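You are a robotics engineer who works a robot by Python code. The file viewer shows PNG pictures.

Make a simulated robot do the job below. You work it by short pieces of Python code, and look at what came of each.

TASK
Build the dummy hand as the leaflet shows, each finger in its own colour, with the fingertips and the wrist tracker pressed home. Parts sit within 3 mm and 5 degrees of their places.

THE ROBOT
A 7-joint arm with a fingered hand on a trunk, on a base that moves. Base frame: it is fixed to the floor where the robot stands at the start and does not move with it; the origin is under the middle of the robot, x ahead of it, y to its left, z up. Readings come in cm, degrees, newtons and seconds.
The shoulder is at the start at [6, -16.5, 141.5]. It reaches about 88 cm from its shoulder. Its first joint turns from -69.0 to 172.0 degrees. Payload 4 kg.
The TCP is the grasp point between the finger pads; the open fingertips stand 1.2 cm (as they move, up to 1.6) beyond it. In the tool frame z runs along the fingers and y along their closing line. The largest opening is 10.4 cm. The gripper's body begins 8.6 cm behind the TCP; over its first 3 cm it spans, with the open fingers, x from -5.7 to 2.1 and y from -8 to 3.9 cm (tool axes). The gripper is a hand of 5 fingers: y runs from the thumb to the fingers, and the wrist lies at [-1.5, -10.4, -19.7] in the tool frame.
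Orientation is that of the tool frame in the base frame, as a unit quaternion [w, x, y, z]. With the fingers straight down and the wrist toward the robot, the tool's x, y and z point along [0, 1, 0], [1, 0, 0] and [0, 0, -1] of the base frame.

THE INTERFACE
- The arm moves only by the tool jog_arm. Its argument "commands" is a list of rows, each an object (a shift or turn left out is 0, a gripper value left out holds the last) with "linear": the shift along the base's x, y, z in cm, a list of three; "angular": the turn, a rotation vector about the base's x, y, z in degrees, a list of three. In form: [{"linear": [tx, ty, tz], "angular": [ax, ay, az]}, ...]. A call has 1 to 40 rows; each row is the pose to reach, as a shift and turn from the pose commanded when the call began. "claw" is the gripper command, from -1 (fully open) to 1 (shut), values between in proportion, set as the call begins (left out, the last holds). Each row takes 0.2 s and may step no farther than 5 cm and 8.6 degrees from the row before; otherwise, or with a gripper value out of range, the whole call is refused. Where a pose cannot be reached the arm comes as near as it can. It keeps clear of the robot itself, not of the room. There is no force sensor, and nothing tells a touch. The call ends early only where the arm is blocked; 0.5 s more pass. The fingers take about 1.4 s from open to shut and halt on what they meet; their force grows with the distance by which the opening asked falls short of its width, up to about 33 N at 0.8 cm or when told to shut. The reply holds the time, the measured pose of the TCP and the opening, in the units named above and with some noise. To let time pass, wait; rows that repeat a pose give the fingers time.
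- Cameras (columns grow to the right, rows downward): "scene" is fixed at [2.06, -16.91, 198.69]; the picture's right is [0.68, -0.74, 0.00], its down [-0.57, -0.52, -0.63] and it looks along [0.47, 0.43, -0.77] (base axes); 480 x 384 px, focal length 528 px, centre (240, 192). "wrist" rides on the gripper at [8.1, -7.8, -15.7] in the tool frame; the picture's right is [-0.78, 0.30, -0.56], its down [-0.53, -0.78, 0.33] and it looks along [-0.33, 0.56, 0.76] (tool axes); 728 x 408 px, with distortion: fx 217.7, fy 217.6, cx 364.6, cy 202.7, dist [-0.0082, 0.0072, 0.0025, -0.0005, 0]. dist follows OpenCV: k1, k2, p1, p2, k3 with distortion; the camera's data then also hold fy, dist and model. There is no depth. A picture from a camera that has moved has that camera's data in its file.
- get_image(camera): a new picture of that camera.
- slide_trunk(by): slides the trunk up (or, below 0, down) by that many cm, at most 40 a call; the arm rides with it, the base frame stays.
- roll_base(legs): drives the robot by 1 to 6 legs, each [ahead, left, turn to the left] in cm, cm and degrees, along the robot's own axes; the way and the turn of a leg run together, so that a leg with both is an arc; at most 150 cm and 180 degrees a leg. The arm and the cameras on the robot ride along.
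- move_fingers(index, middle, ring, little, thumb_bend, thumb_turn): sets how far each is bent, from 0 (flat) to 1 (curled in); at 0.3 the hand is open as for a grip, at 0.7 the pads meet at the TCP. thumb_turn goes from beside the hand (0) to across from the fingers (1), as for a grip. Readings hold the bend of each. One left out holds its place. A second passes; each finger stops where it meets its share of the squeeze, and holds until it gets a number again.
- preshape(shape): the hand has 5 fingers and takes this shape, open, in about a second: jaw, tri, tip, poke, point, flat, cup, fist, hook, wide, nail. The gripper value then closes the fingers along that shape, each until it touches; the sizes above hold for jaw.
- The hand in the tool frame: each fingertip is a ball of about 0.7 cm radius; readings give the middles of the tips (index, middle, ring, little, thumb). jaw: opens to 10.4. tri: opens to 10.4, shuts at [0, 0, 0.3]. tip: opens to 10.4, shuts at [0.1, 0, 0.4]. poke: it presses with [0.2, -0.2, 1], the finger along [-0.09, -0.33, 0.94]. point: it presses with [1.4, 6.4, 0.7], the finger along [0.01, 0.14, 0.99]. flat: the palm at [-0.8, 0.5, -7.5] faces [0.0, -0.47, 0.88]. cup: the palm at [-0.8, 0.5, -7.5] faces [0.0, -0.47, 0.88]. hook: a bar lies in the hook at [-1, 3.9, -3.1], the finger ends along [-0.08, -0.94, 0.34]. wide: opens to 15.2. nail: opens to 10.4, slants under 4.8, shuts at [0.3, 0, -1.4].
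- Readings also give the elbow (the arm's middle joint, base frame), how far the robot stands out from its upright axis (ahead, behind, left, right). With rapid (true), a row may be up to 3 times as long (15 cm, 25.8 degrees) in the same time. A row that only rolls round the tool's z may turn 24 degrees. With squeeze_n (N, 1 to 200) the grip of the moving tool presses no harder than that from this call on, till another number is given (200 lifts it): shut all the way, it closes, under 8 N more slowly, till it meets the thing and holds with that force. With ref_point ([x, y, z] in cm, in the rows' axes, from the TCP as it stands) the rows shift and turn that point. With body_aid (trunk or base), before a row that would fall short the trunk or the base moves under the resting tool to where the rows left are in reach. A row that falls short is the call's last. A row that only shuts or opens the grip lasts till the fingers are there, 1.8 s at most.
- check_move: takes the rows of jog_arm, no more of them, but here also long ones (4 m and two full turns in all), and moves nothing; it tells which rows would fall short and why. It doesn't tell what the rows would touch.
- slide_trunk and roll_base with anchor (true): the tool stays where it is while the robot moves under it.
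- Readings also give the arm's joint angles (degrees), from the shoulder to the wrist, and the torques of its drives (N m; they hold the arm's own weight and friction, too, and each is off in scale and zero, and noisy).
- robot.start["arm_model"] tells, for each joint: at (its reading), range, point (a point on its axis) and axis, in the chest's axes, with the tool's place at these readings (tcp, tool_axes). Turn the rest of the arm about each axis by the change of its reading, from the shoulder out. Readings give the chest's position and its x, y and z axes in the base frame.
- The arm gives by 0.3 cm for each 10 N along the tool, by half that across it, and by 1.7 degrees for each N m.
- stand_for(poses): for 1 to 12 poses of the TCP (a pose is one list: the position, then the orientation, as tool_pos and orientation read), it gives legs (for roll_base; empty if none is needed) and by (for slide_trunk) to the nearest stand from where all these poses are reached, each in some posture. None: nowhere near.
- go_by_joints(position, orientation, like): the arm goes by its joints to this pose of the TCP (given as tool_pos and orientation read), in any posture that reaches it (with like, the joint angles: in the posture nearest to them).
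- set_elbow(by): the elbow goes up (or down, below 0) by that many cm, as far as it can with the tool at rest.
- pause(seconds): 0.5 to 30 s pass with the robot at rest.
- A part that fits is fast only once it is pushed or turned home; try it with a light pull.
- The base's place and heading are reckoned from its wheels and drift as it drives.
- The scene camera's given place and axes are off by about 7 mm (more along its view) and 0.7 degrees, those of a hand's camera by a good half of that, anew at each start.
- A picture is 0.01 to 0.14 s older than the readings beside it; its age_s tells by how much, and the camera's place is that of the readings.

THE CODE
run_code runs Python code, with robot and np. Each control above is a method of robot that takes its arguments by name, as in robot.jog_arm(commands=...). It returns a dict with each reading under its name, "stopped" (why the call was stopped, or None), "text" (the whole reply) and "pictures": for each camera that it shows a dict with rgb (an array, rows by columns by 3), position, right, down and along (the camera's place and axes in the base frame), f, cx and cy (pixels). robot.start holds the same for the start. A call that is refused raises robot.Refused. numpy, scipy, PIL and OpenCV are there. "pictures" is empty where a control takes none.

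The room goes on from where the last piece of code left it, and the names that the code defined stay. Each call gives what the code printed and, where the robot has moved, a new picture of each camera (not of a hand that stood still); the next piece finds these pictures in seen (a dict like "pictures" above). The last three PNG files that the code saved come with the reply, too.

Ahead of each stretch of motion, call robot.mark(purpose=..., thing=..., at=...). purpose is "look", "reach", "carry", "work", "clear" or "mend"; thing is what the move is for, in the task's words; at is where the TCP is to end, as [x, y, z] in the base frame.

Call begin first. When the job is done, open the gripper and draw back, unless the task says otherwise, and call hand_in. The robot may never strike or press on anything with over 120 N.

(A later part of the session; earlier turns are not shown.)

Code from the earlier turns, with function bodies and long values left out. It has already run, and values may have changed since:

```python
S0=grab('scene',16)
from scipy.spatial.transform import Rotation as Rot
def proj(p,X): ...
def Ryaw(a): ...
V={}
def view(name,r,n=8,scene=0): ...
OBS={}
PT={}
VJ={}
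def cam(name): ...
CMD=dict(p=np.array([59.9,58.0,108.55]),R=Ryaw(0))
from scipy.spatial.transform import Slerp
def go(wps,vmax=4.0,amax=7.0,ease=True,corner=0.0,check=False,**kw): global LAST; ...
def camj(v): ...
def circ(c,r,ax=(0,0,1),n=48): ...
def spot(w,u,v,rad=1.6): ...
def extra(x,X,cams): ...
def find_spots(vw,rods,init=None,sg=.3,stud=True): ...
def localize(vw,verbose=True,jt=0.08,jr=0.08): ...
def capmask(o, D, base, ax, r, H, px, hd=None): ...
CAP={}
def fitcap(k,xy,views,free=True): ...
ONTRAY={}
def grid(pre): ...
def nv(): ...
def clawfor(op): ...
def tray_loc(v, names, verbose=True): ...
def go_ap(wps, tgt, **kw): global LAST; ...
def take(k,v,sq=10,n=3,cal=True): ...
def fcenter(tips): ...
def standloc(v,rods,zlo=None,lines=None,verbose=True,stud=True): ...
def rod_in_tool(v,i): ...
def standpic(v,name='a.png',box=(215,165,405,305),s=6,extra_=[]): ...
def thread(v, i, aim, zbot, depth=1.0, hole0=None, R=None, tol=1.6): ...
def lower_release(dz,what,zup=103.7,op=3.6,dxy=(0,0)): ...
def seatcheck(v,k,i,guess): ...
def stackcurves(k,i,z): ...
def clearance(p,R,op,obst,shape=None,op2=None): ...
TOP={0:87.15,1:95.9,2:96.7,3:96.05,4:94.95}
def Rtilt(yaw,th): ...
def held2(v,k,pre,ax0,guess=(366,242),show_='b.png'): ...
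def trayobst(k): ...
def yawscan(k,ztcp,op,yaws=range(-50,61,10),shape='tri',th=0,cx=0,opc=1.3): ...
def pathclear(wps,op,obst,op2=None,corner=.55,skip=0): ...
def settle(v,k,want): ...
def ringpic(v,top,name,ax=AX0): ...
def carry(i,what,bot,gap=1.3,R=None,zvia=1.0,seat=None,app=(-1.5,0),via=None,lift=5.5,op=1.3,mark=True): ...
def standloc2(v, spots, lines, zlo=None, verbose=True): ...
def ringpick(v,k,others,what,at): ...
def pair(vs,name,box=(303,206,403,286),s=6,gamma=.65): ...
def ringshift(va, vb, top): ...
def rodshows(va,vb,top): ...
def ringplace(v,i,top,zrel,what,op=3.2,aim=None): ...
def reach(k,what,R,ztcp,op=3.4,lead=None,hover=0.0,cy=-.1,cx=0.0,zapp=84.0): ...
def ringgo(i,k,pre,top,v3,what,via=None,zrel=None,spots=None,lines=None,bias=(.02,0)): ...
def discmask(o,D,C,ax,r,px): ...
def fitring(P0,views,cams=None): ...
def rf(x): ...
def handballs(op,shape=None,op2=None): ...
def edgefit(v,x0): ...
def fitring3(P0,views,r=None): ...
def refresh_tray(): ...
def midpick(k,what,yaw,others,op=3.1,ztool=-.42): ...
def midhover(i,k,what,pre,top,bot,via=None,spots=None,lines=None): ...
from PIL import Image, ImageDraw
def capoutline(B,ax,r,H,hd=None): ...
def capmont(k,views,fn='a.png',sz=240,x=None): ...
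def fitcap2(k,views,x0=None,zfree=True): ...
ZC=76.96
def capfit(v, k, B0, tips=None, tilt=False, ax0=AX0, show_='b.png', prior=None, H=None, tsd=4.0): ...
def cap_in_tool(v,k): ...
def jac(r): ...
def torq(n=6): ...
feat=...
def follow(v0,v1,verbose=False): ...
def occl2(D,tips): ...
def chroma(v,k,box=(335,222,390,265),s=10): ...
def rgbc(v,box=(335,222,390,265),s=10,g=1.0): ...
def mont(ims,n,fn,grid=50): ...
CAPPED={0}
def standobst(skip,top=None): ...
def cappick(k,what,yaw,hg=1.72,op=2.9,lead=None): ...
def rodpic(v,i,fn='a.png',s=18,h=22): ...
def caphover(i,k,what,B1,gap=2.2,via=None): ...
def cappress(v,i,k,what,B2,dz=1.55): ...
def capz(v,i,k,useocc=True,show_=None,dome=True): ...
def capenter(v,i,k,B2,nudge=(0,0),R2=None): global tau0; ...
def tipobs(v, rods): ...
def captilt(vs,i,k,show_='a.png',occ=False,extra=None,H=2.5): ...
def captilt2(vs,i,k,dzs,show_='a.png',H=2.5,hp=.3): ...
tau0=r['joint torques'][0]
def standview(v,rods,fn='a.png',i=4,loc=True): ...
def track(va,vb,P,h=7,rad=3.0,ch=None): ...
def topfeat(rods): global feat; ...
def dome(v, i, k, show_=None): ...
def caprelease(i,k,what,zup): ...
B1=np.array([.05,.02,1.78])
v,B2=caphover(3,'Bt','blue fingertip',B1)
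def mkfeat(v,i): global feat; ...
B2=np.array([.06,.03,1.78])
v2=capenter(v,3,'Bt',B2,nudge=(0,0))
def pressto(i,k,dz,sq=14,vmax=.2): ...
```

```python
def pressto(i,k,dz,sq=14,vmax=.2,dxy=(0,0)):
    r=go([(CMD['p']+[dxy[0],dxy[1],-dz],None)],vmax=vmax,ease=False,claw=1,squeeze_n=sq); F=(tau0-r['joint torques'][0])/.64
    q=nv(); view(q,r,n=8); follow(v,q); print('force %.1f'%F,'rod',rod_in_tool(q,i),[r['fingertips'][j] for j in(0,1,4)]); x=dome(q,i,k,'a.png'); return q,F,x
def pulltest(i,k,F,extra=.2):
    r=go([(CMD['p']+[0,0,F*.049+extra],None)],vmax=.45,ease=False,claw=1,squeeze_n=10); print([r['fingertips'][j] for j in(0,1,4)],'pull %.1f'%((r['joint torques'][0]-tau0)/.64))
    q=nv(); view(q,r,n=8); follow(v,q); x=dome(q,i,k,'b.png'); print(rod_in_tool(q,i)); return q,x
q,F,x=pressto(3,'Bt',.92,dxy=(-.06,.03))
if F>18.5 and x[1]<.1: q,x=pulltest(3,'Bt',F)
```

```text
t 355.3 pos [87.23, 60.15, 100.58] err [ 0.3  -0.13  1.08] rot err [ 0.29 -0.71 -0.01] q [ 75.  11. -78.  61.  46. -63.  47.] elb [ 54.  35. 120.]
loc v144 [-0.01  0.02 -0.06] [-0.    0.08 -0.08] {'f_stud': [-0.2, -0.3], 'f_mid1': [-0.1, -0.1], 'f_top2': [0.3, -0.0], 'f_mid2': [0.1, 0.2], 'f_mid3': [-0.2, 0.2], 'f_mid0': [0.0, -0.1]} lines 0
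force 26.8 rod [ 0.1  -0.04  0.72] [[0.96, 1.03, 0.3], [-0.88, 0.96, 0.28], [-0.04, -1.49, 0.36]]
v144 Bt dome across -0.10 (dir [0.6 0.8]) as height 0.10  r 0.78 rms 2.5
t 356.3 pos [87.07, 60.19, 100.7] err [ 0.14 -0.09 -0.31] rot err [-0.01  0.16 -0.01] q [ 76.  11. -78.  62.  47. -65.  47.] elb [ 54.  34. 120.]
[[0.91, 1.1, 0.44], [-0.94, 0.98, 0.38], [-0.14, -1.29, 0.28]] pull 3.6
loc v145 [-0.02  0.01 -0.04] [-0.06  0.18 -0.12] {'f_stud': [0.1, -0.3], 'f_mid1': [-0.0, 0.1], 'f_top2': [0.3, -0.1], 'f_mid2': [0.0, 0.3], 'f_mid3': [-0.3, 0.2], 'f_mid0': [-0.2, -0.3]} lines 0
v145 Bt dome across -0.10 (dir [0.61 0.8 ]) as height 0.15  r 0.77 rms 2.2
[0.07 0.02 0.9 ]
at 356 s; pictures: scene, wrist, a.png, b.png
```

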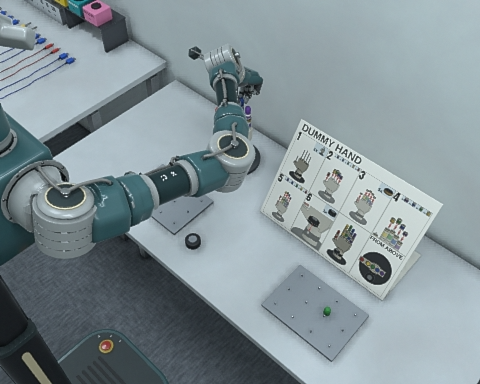

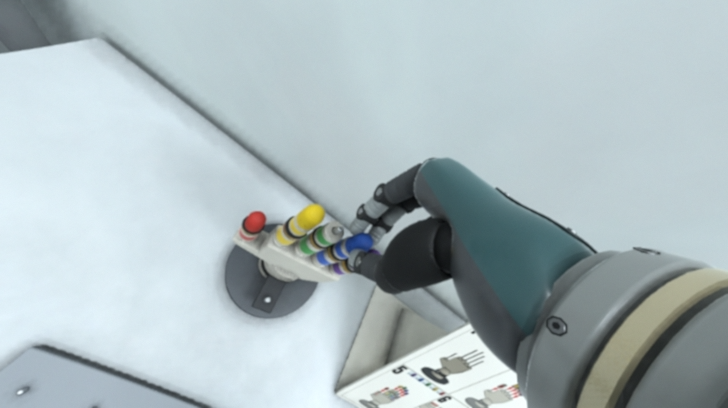

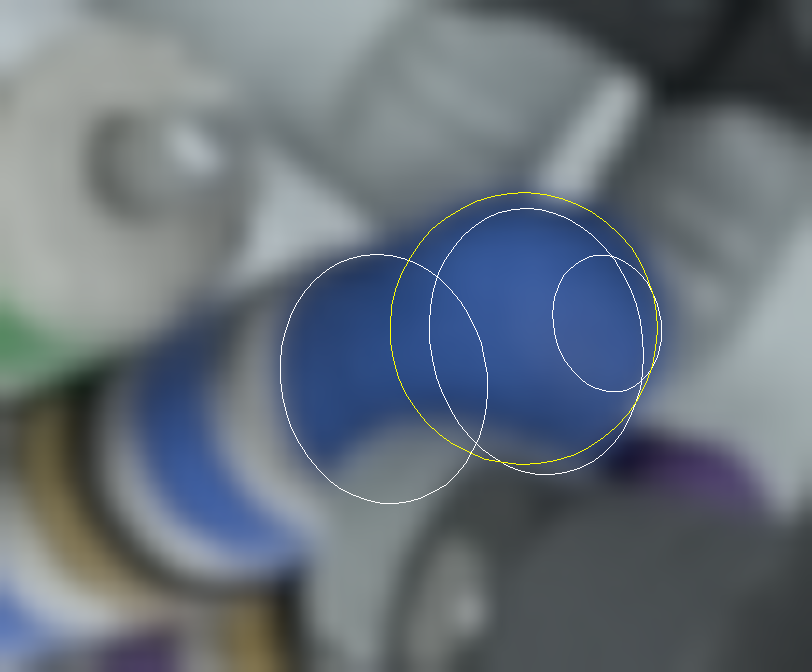

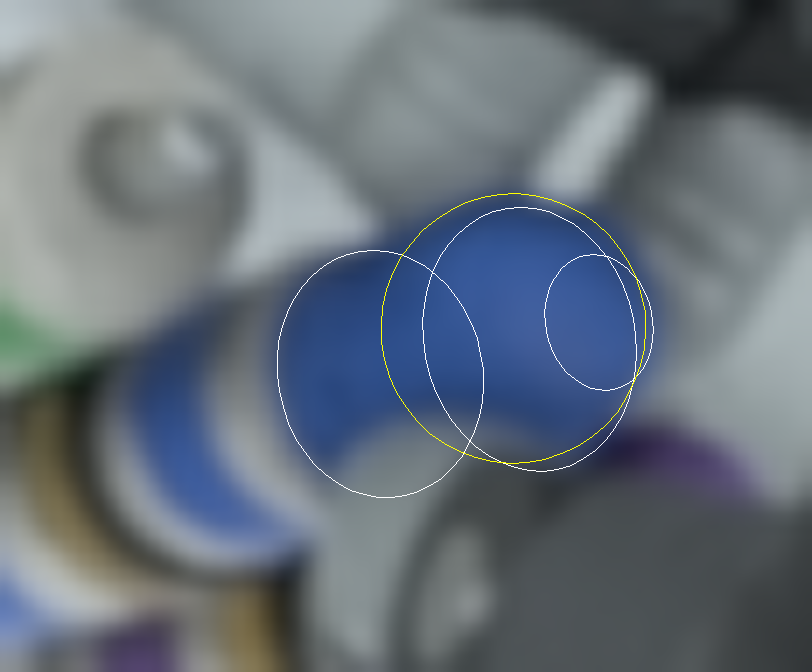

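```python
v12=caprelease(3,'Bt','blue fingertip',103.7)
captilt2([v12],3,'Bt',[0.0,.1])
CAP['Gt']=fitcap2('Gt',['v20','v26','v69','v74','v109','v110'])[:4]; ONTRAY['Gt']=(*CAP['Gt'][:2],.82,ZC+2.5)
for hg in(1.7,1.9): yawscan('Gt',ZC+hg,2.9,yaws=range(-60,91,10),opc=1.0)
```

```text
t 357.8 None open 3.04 tips [[0.79, 2.12, 0.4], [-0.87, 2.18, 0.27], [-0.07, -2.21, 0.3]] [87.08, 60.39, 100.94]
t 358.7 pos [87.13, 60.22, 103.58] err [ 0.2  -0.06 -0.12] rot err [ 0.08  0.09 -0.01] q [ 78.  12. -78.  64.  49. -67.  47.] elb [ 55.  34. 122.]
loc v146 [0.03 0.02 0.01] [-0.02  0.12 -0.15] {'f_stud': [-0.0, -0.0], 'f_mid1': [-0.0, -0.1], 'f_top2': [0.2, -0.5], 'f_mid2': [0.1, 0.5], 'f_mid3': [-0.2, 0.1], 'f_mid0': [-0.1, 0.1]} lines 0
v146 Bt dome across -0.03 (dir [0.6 0.8]) as height 0.01  r 0.83 rms 7.2
dz 0.0 tilt [-0.8  2.2] base off [ 0.05 -0.12] dome centre off [ 0.03 -0.05  1.7 ] rms 6.25
dz 0.1 tilt [-1.3  2.5] base off [ 0.01 -0.08] dome centre off [-0.03 -0.01  1.8 ] rms 6.22
Gt [63.65  8.22  0.8   2.41 77.04] 3.1659359920810286
Gt tri [(-60, 0.51, 'e12'), (-50, 0.38, 'e12'), (-40, 0.27, 'e12'), (-30, 0.16, 'e12'), (-20, 0.09, 'e12'), (-10, 0.05, 'e12'), (0, 0.04, 'e12'), (10, 0.04, 'e12'), (20, 0.05, 'e12'), (30, 0.1, 'e12'), (40, 0.18, 'e12'), (50, 0.29, 'e12'), (60, 0.41, 'e12'), (70, 0.54, 'e12'), (80, 0.67, 'e12'), (90, 0.71, 'e12')]
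Gt tri [(-60, 0.65, 'e12'), (-50, 0.54, 'e12'), (-40, 0.43, 'e12'), (-30, 0.34, 'e12'), (-20, 0.28, 'e12'), (-10, 0.25, 'e12'), (0, 0.24, 'e12'), (10, 0.24, 'e12'), (20, 0.25, 'e12'), (30, 0.29, 'e12'), (40, 0.36, 'e12'), (50, 0.45, 'e12'), (60, 0.56, 'e12'), (70, 0.67, 'e12'), (80, 0.79, 'e12'), (90, 0.83, 'e12')]
at 359 s; pictures: scene, wrist, c.png
```

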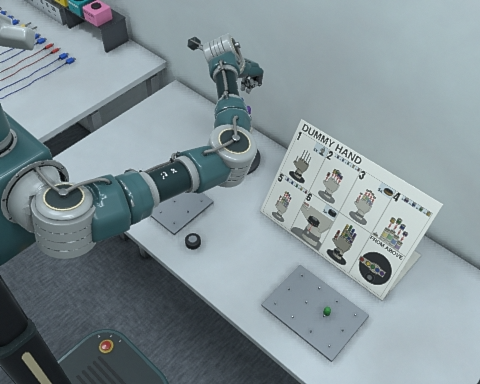

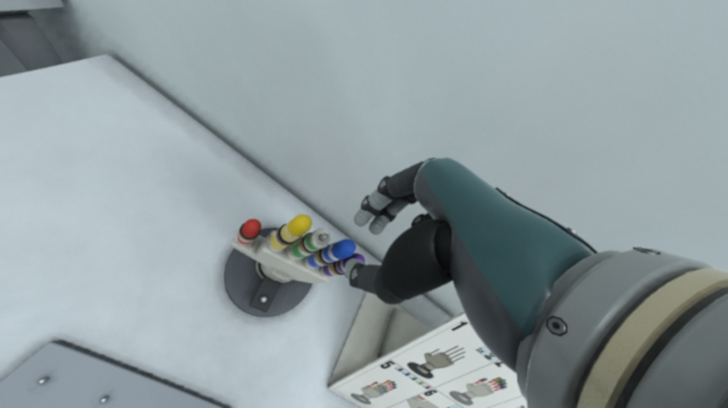

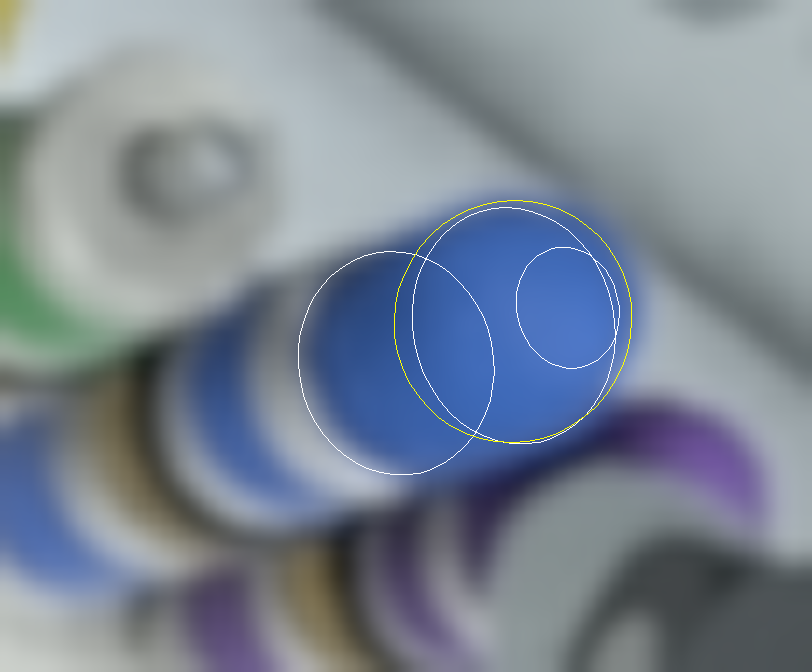

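```python
R=Ryaw(45); x,y=CAP['Gt'][:2]; p0=CMD['p']
c=go([(np.array([79,p0[1]-6,p0[2]-.3]),Slerp([0,1],Rot.from_matrix([CMD['R'],R]))(.15).as_matrix()),(np.array([x,y,84]),R),(np.array([x,y,78.8]),None)],corner=.55,check=True)
assert 'every row is in reach' in c['text']
v,B,B1=cappick('Gt','green fingertip',45,hg=1.8)
```

```text
every row is in reach
fingertips at the last pose, as now bent (base frame): [[64.7, 10.3, 78.4], [65.9, 9.2, 78.5], [65.0, 6.0, 84.3], [65.8, 5.1, 85.0], [62.3, 6.6, 78.5]]
path clearance (0.86, 'cap3', [0.9, 2.2, 0.4], [84.5, 58.5, 103.6]) (2.29, 'e12', [0.0, -2.3, 0.3], [63.6, 8.2, 80.6])
t 363.9 pos [63.66, 8.22, 78.79] err [ 0.11  0.03 -0.06] rot err [ 0.    0.   -0.03] q [ 38.  67. -69.  56. 136. -45. -89.] elb [ 32.   8. 117.]
pre [-0.03  0.05  1.83] [[0.79, 2.12, 0.4], [-0.87, 2.18, 0.27], [-0.07, -2.21, 0.3]]
v147 Gt base [-0.06  0.13  1.83] mid [-0.06  0.13  0.53] tilt [ 0. -0.] rms 1.9
t 366.1 None open 1.15 tips [[0.96, 0.81, 0.45], [-0.73, 1.13, 0.31], [0.1, -1.36, 0.25]] [63.7, 8.21, 78.78]
[-0.08 -0.04  1.34]
v147 Gt base [0.03 0.03 1.83] mid [-0.07  0.14  0.53] tilt [ 4.52 -4.64] rms 1.5
v148 Gt base [-0.17 -0.17  1.82] mid [-0.25  0.03  0.53] tilt [ 3.53 -9.28] rms 1.7
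v148 Gt base [-0.25  0.07  1.83] mid [-0.25  0.07  0.53] tilt [ 0. -0.] rms 1.9
at 366 s; pictures: scene, wrist, d.png, b.png
```

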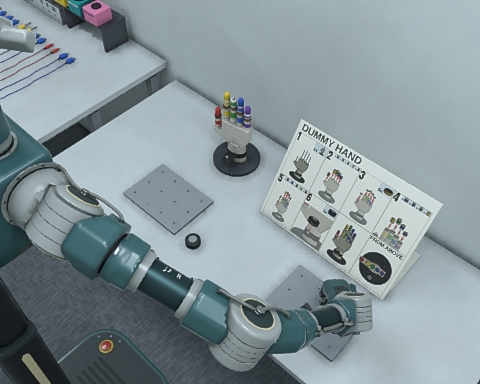

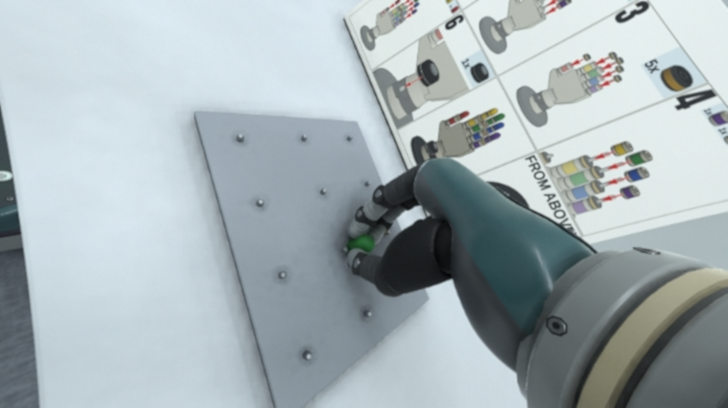

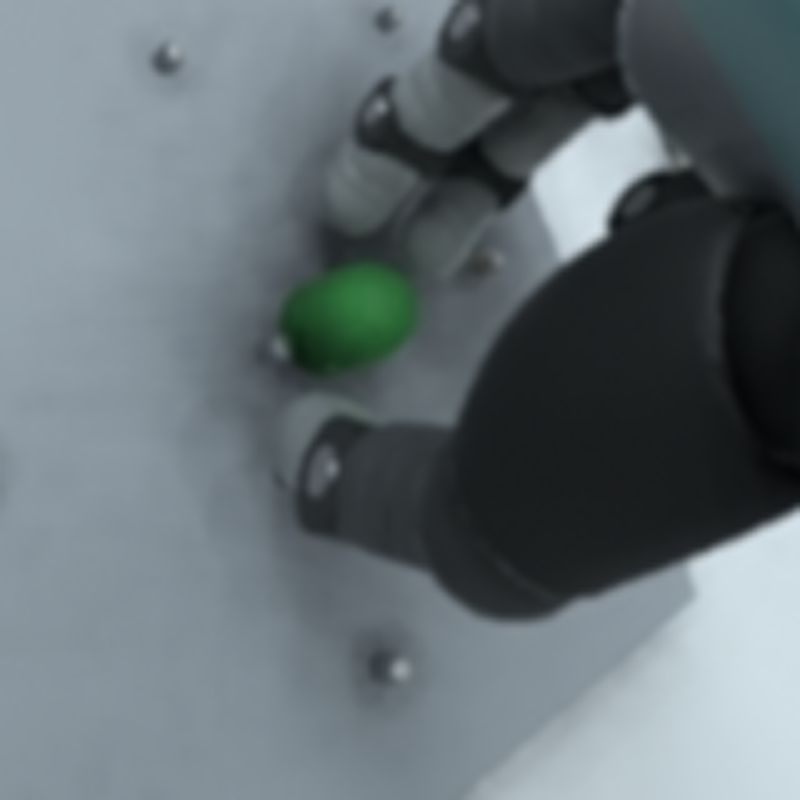

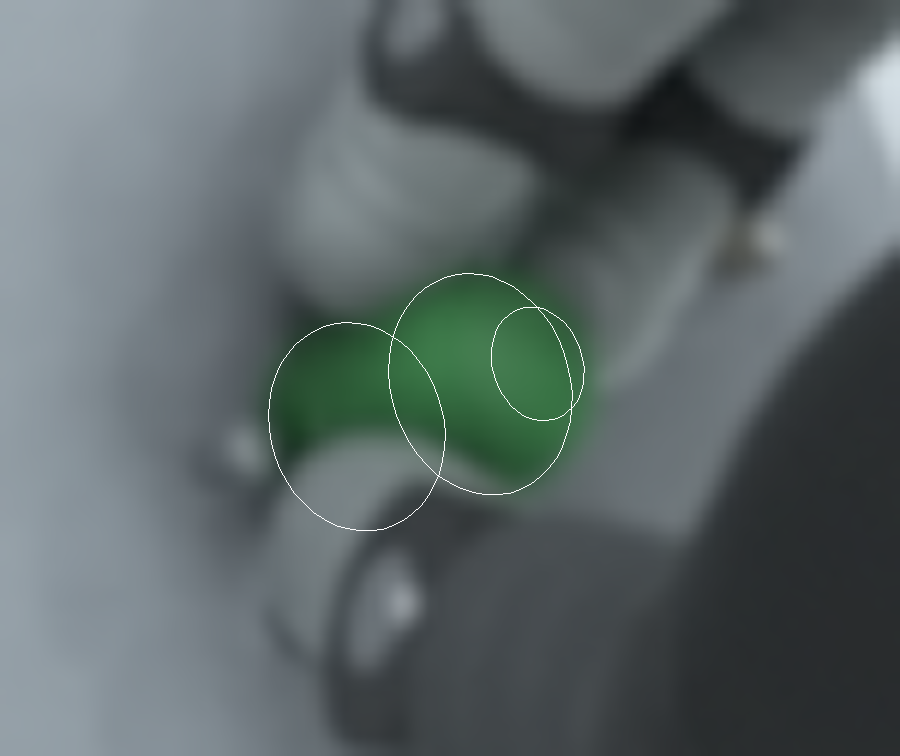

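```python
B1=np.array([-.2,.02,1.8])
for yaw in(-4,2,8.2,14):
    R=Ryaw(yaw); p=np.array([*PT['t2'][:2],TOP[2]])-R@B1-[0,0,.25]; print(yaw,clearance(p,R,.85,standobst(2)))
v,B2=caphover(2,'Gt','green fingertip',B1)
```

```text
-4 (0.22, 'cap3', [-0.9, 1.1, 0.4])
2 (0.35, 'cap1', [0.9, 1.1, 0.4])
8.2 (0.18, 'cap1', [0.9, 1.1, 0.4])
14 (0.03, 'cap1', [0.9, 1.1, 0.4])
path clearance (2.36, 'cap3', [-0.9, 1.2, 0.4], [86.5, 62.7, 104.8])
t 370.6 pos [86.62, 62.72, 104.9] err [ 0.13 -0.03  0.06] rot err [ 0.24  0.1  -0.09] q [ 80.   9. -78.  63.  50. -68.  49.] elb [ 55.  36. 123.]
tips [[0.92, 0.89, 0.38], [-0.92, 1.1, 0.33], [-2.51, -0.46, -6.49], [-3.72, -0.63, -6.99], [0.1, -1.36, 0.25]]
v149 Gt base [-0.25  0.01  1.8 ] mid [-0.26  0.02  0.5 ] tilt [ 0.6  -0.13] rms 1.5
v149 Gt base [-0.26  0.02  1.8 ] mid [-0.26  0.02  0.5 ] tilt [ 0. -0.] rms 1.5
[-0.11 -0.01  1.37]
loc v149 [ 0.05  0.06 -0.01] [-0.09  0.06 -0.06] {'stud': [-0.5, 0.3]} lines 0
rod [-0.18  0.12  4.13] raw [[-0.11 -0.01  4.17]]
[29.96, 0.46, 6.79, 0.78, -0.39, 0.49, 0.08]
at 371 s; pictures: scene, wrist, b.png, a.png
```

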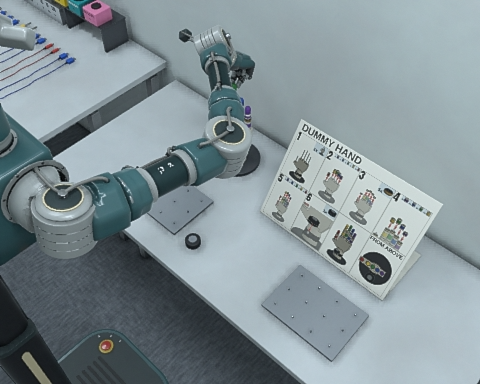

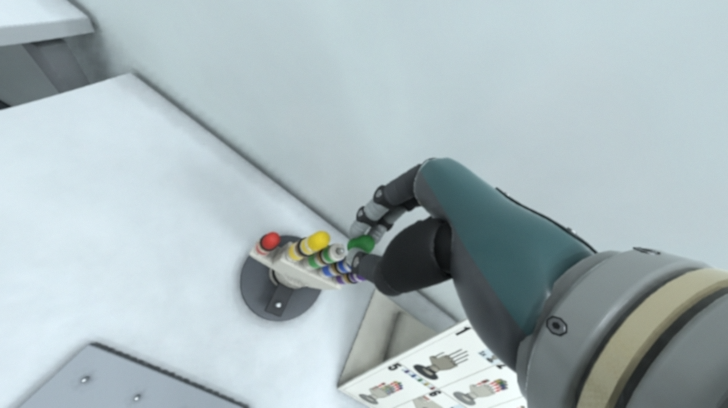

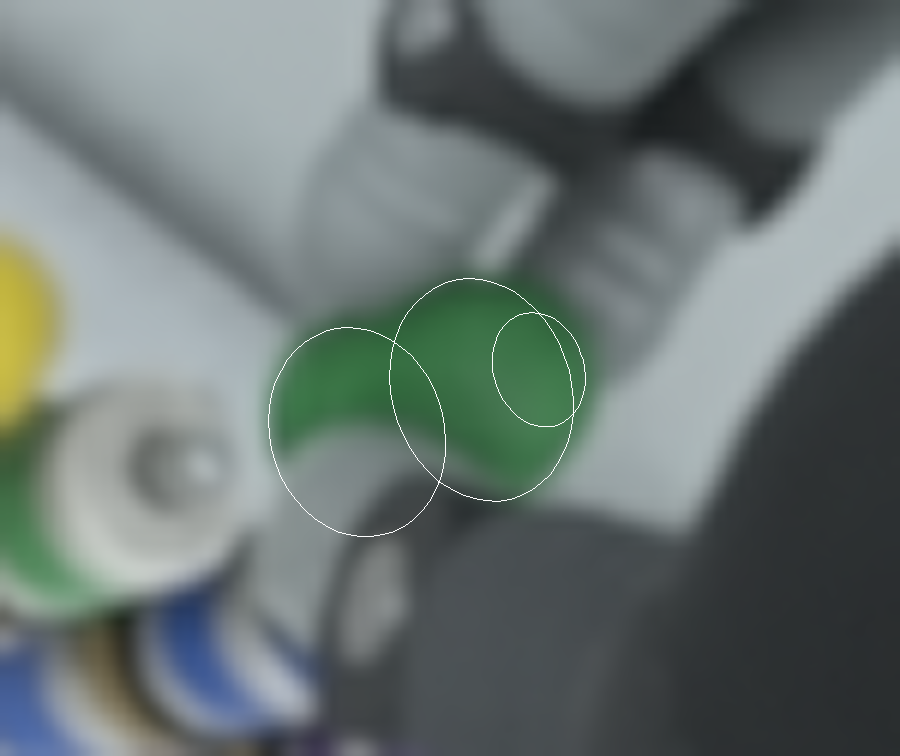

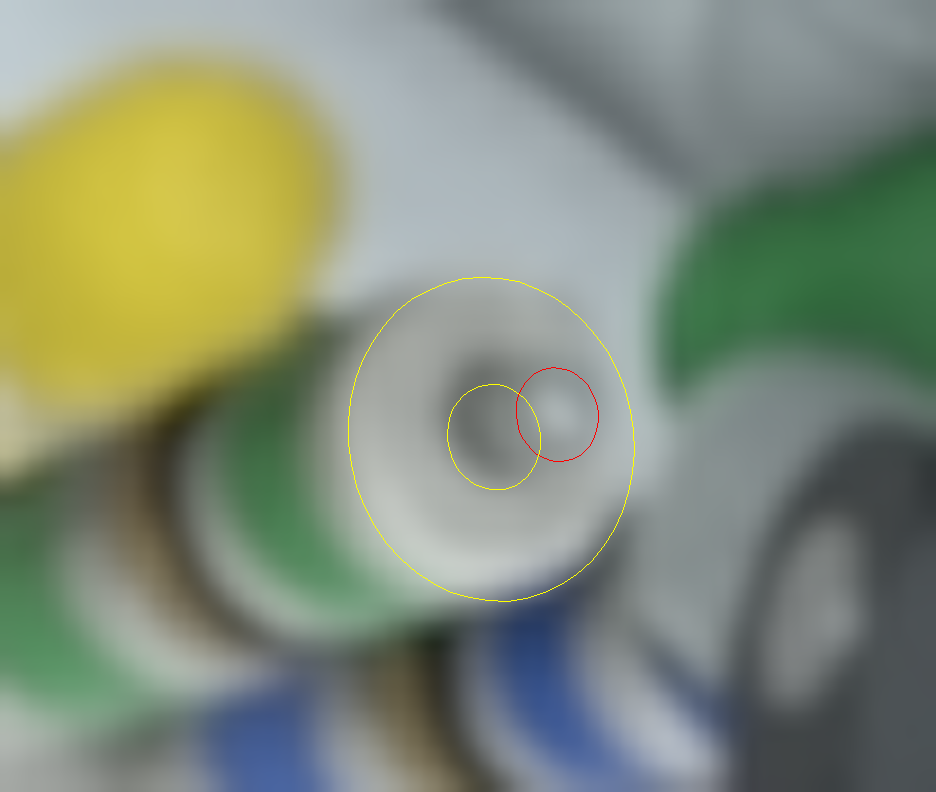

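```python
c=camj(v); OBS[v]['t2']=(*(proj(c,PT['t2'])[0]+(0,-.45)),.25); localize(v)
B2=np.array([-.24,.02,1.8])
v2=capenter(v,2,'Gt',B2,nudge=(0,0),R2=Ryaw(3)); dome(v2,2,'Gt','b.png')
```

```text
loc v149 [ 0.05  0.06 -0.02] [-0.09  0.1  -0.06] {'stud': [-0.6, 0.1], 't2': [-0.0, 0.1]} lines 0
corr [ 0.14  0.1  -2.32]
(0.29, 'cap1', [0.9, 1.2, 0.4])
t 372.3 pos [86.83, 62.9, 102.13] err [0.2  0.05 0.21] rot err [ 0.25 -0.24  0.16] q [ 78.   7. -80.  60.  46. -68.  55.] elb [ 55.  37. 121.]
[[0.94, 0.78, 0.33], [-0.92, 1.1, 0.33], [0.05, -1.21, 0.18]]
loc v150 [ 0.04  0.02 -0.01] [-0.06  0.12 -0.09] {'f_stud': [-0.2, 0.2], 'f_mid1': [-0.1, -0.2], 'f_mid2': [0.1, 0.1], 'f_mid0': [0.2, 0.0]} lines 0
rod [-0.24 -0.05  1.47] force 5.5 capz (0.68, 1.3)
v150 Gt base [-0.34 -0.01  1.8 ] mid [-0.34 -0.01  0.5 ] tilt [-0. -0.] rms 7.7
v150 Gt dome across -0.02 (dir [0.68 0.73]) as height 0.74  r 0.81 rms 1.1
at 372 s; pictures: scene, wrist, a.png, b.png
```

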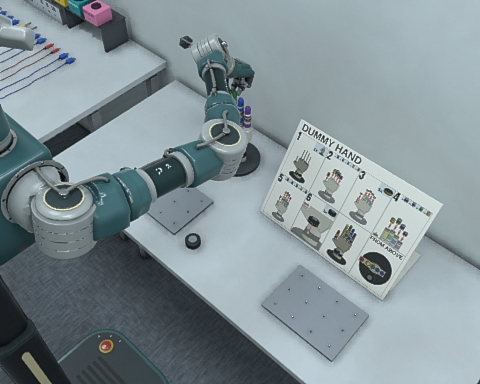

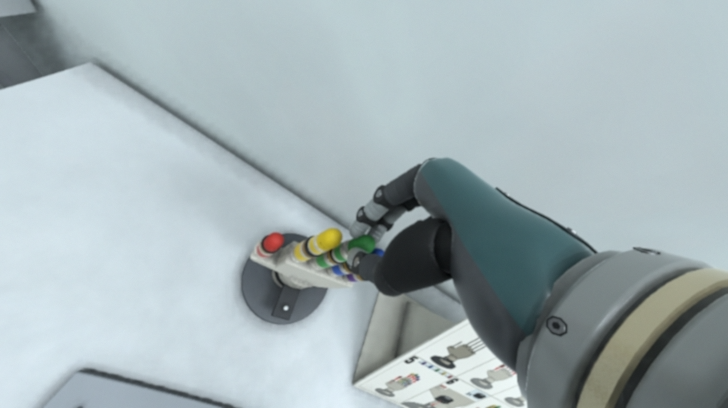

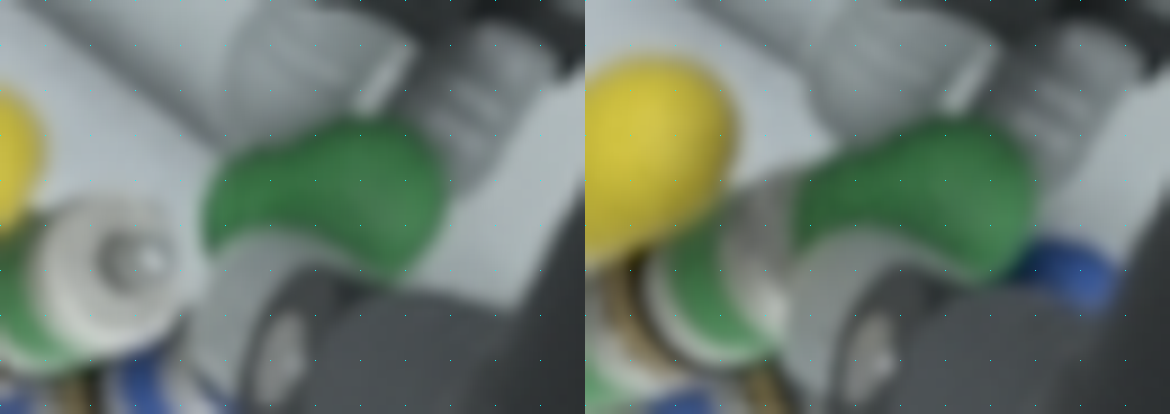

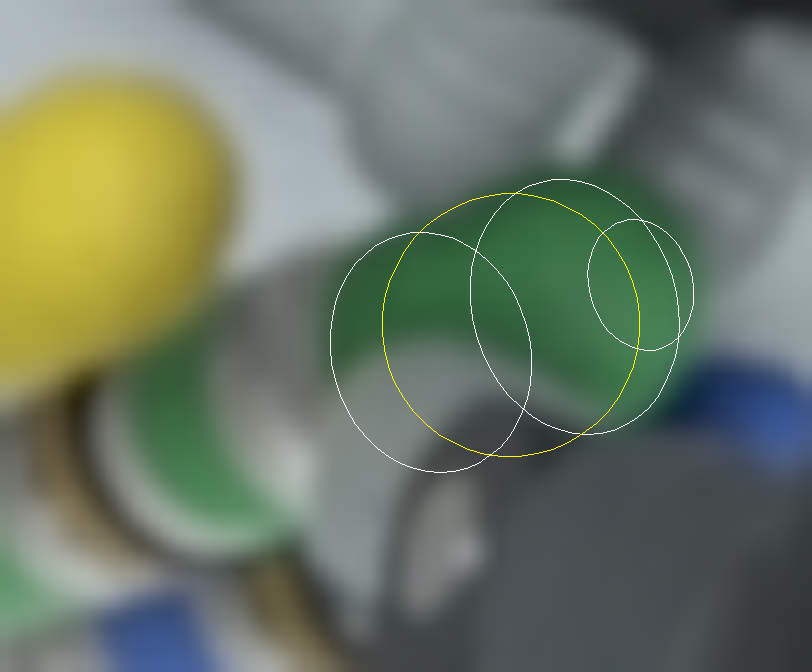

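```python
robot.mark(purpose='work',thing='green fingertip',at=[round(CMD['p'][0],1),round(CMD['p'][1],1),101.6])
q,F,x=pressto(2,'Gt',.9,sq=11,dxy=(-.04,-.08))
```

```text
t 373.6 pos [86.81, 62.8, 101.65] err [0.22 0.03 0.63] rot err [ 0.42 -0.39  0.24] q [ 78.   7. -80.  60.  45. -67.  54.] elb [ 55.  36. 121.]
loc v151 [ 0.01 -0.01  0.01] [-0.01  0.02  0.07] {'f_stud': [-0.0, 0.1], 'f_mid1': [-0.1, 0.1], 'f_mid2': [-0.1, -0.1], 'f_mid0': [0.2, 0.0]} lines 0
force 13.1 rod [-0.25 -0.08  0.81] [[0.94, 0.78, 0.33], [-0.92, 1.1, 0.33], [0.05, -1.29, 0.36]]
v151 Gt dome across -0.02 (dir [0.68 0.73]) as height 0.08  r 0.81 rms 1.1
at 374 s; pictures: scene, wrist, a.png
```

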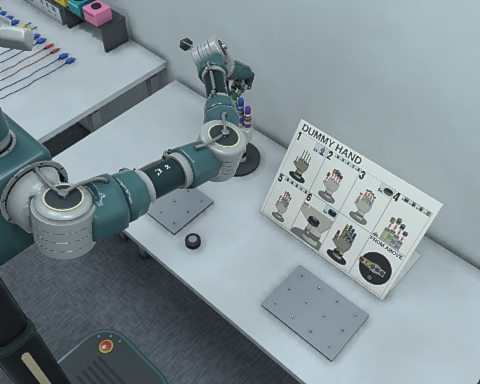

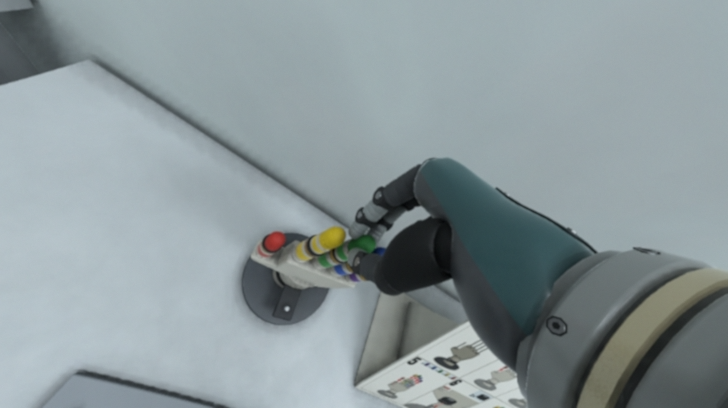

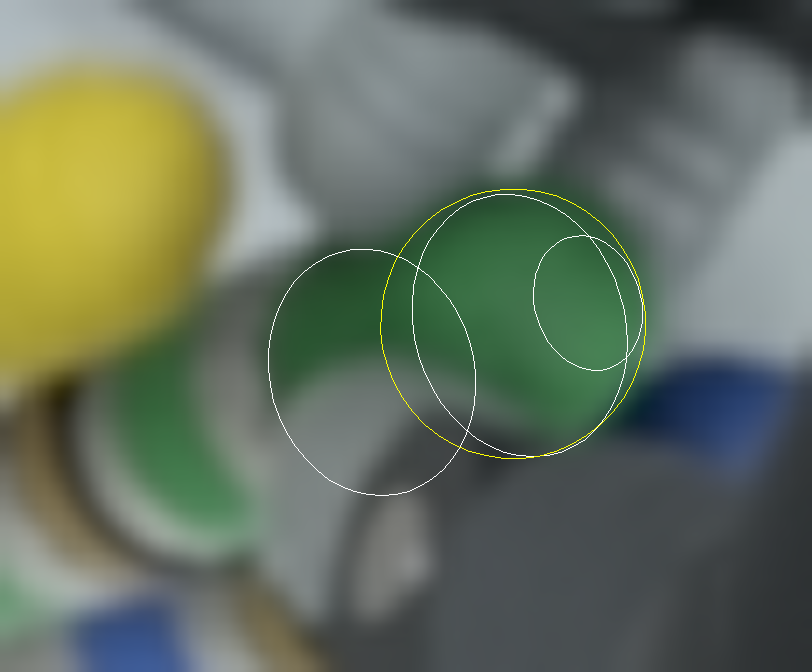

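```python
q,F,x=pressto(2,'Gt',.52,sq=13,dxy=(-.04,0))
if F>18.5 and x[1]<.1: q,x=pulltest(2,'Gt',F)
```

```text
t 374.4 pos [86.68, 62.93, 101.57] err [0.13 0.16 1.07] rot err [ 0.34 -0.48  0.24] q [ 77.   7. -80.  60.  45. -67.  55.] elb [ 55.  37. 121.]
loc v152 [0.02 0.   0.01] [-0.04  0.05 -0.06] {'f_stud': [0.1, 0.1], 'f_mid1': [0.0, 0.1], 'f_mid2': [-0.1, -0.1], 'f_mid0': [-0.0, -0.1]} lines 0
force 22.2 rod [-0.23 -0.05  0.68] [[0.94, 0.78, 0.33], [-0.82, 1.18, 0.15], [-0.01, -1.4, 0.29]]
v152 Gt dome across -0.03 (dir [0.68 0.74]) as height 0.04  r 0.82 rms 1.5
t 375.4 pos [86.73, 62.99, 101.69] err [ 0.18  0.22 -0.1 ] rot err [ 0.17 -0.16  0.24] q [ 78.   8. -79.  61.  45. -68.  55.] elb [ 55.  37. 121.]
[[0.94, 0.78, 0.33], [-0.91, 1.24, 0.29], [-0.01, -1.4, 0.29]] pull 3.1
loc v153 [ 0.01 -0.01  0.01] [0.14 0.03 0.01] {'f_stud': [-0.1, 0.0], 'f_mid1': [-0.1, 0.1], 'f_mid2': [0.1, -0.1], 'f_mid0': [0.0, 0.0]} lines 0
v153 Gt dome across -0.03 (dir [0.69 0.73]) as height 0.08  r 0.81 rms 1.4
[-0.25 -0.01  0.94]
at 375 s; pictures: scene, wrist, a.png, b.png
```

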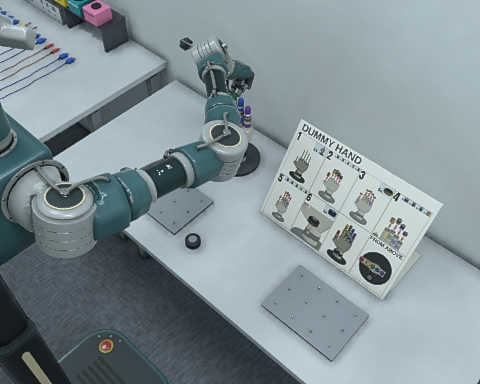

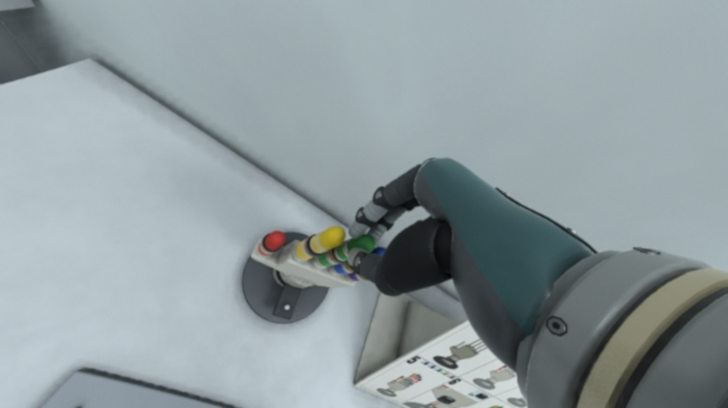

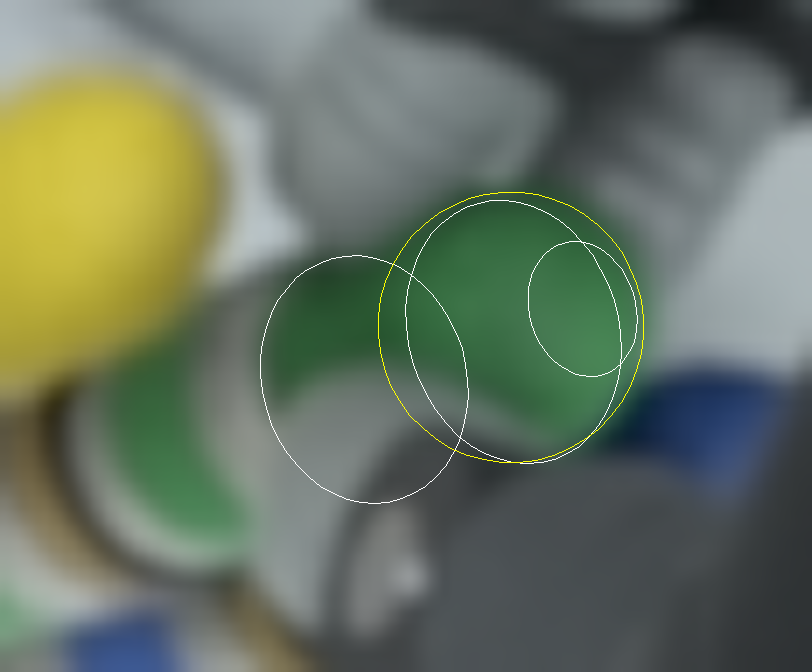

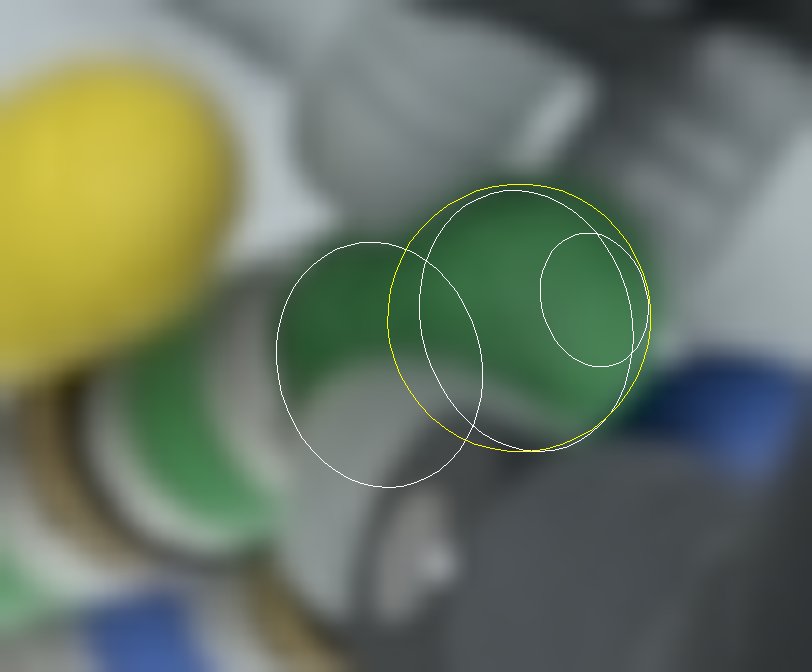

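```python
v12=caprelease(2,'Gt','green fingertip',104.6)
def ptmont(P,views,rad,fn,sz=240,draw=None,n=5):
    ims=[]
    for v in views:
        c=cam('S') if v=='S' else camj(v); w=S0 if v=='S' else V[v]
        C=np.array(P,float); uv=proj(c,C)[0]; d=(C-c['position'])@c['along']
        if d<3 or not(10<uv[0]<w['rgb'].shape[1]-10 and 10<uv[1]<w['rgb'].shape[0]-10): continue
        h=int(max(9,rad*c['f']/d)); b=(int(uv[0])-h,int(uv[1])-h,int(uv[0])+h,int(uv[1])+h)
        im=Image.fromarray(np.clip(255*(np.clip(w['rgb'],0,255)/255)**.7,0,255).astype(np.uint8)).crop(b).resize((sz,sz),Image.BICUBIC); dr=ImageDraw.Draw(im); s=sz/(2*h)
        for L in (draw or []):
            q=(proj(c,L)-b[:2]+.5)*s
            for a in q[::2]: dr.point(tuple(a),fill='red')
        dr.text((3,3),v+(' J' if v in VJ else ''),fill='yellow'); ims.append(im)
    M=Image.new('RGB',(n*sz,((len(ims)+n-1)//n)*sz))
    for j,im in enumerate(ims): M.paste(im,((j%n)*sz,(j//n)*sz))
    M.save(fn)
tx,ty=ONTRAY['trk'][:2]
ptmont([tx,ty,77.3],['S','v2','v3','v4','v32','v33','v34','v74','v77','v80','v97','v98','v125','v126','v139','v140','v54','v55','v48','v91'],3.6,'a.png',draw=[circ([tx,ty,76.1],1.95),circ([tx,ty,78.38],1.2)])
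ptmont(PT['stud']+[.8,0,0],['S','v2','v3','v4','v32','v46','v47','v48','v53','v54','v55','v118','v125','v139','v111','v113','v128','v36','v44','v150'],4.2,'b.png')
```

```text
t 377.1 None open 2.88 tips [[0.85, 2.11, 0.42], [-0.93, 2.09, 0.41], [0.05, -2.22, 0.32]] [86.68, 62.81, 101.81]
t 377.9 pos [86.81, 62.7, 104.67] err [ 0.26 -0.07  0.07] rot err [ 0.17 -0.16  0.16] q [ 80.   8. -79.  61.  47. -70.  54.] elb [ 55.  37. 123.]
loc v154 [0.04 0.02 0.  ] [ 0.07  0.07 -0.1 ] {'f_stud': [-0.2, 0.1], 'f_mid1': [0.0, -0.1], 'f_mid2': [0.1, -0.0], 'f_mid0': [0.0, 0.1]} lines 0
v154 Gt dome across 0.01 (dir [0.68 0.73]) as height 0.10  r 0.82 rms 4.9
at 378 s; pictures: scene, wrist, c.png, a.png, b.png
```

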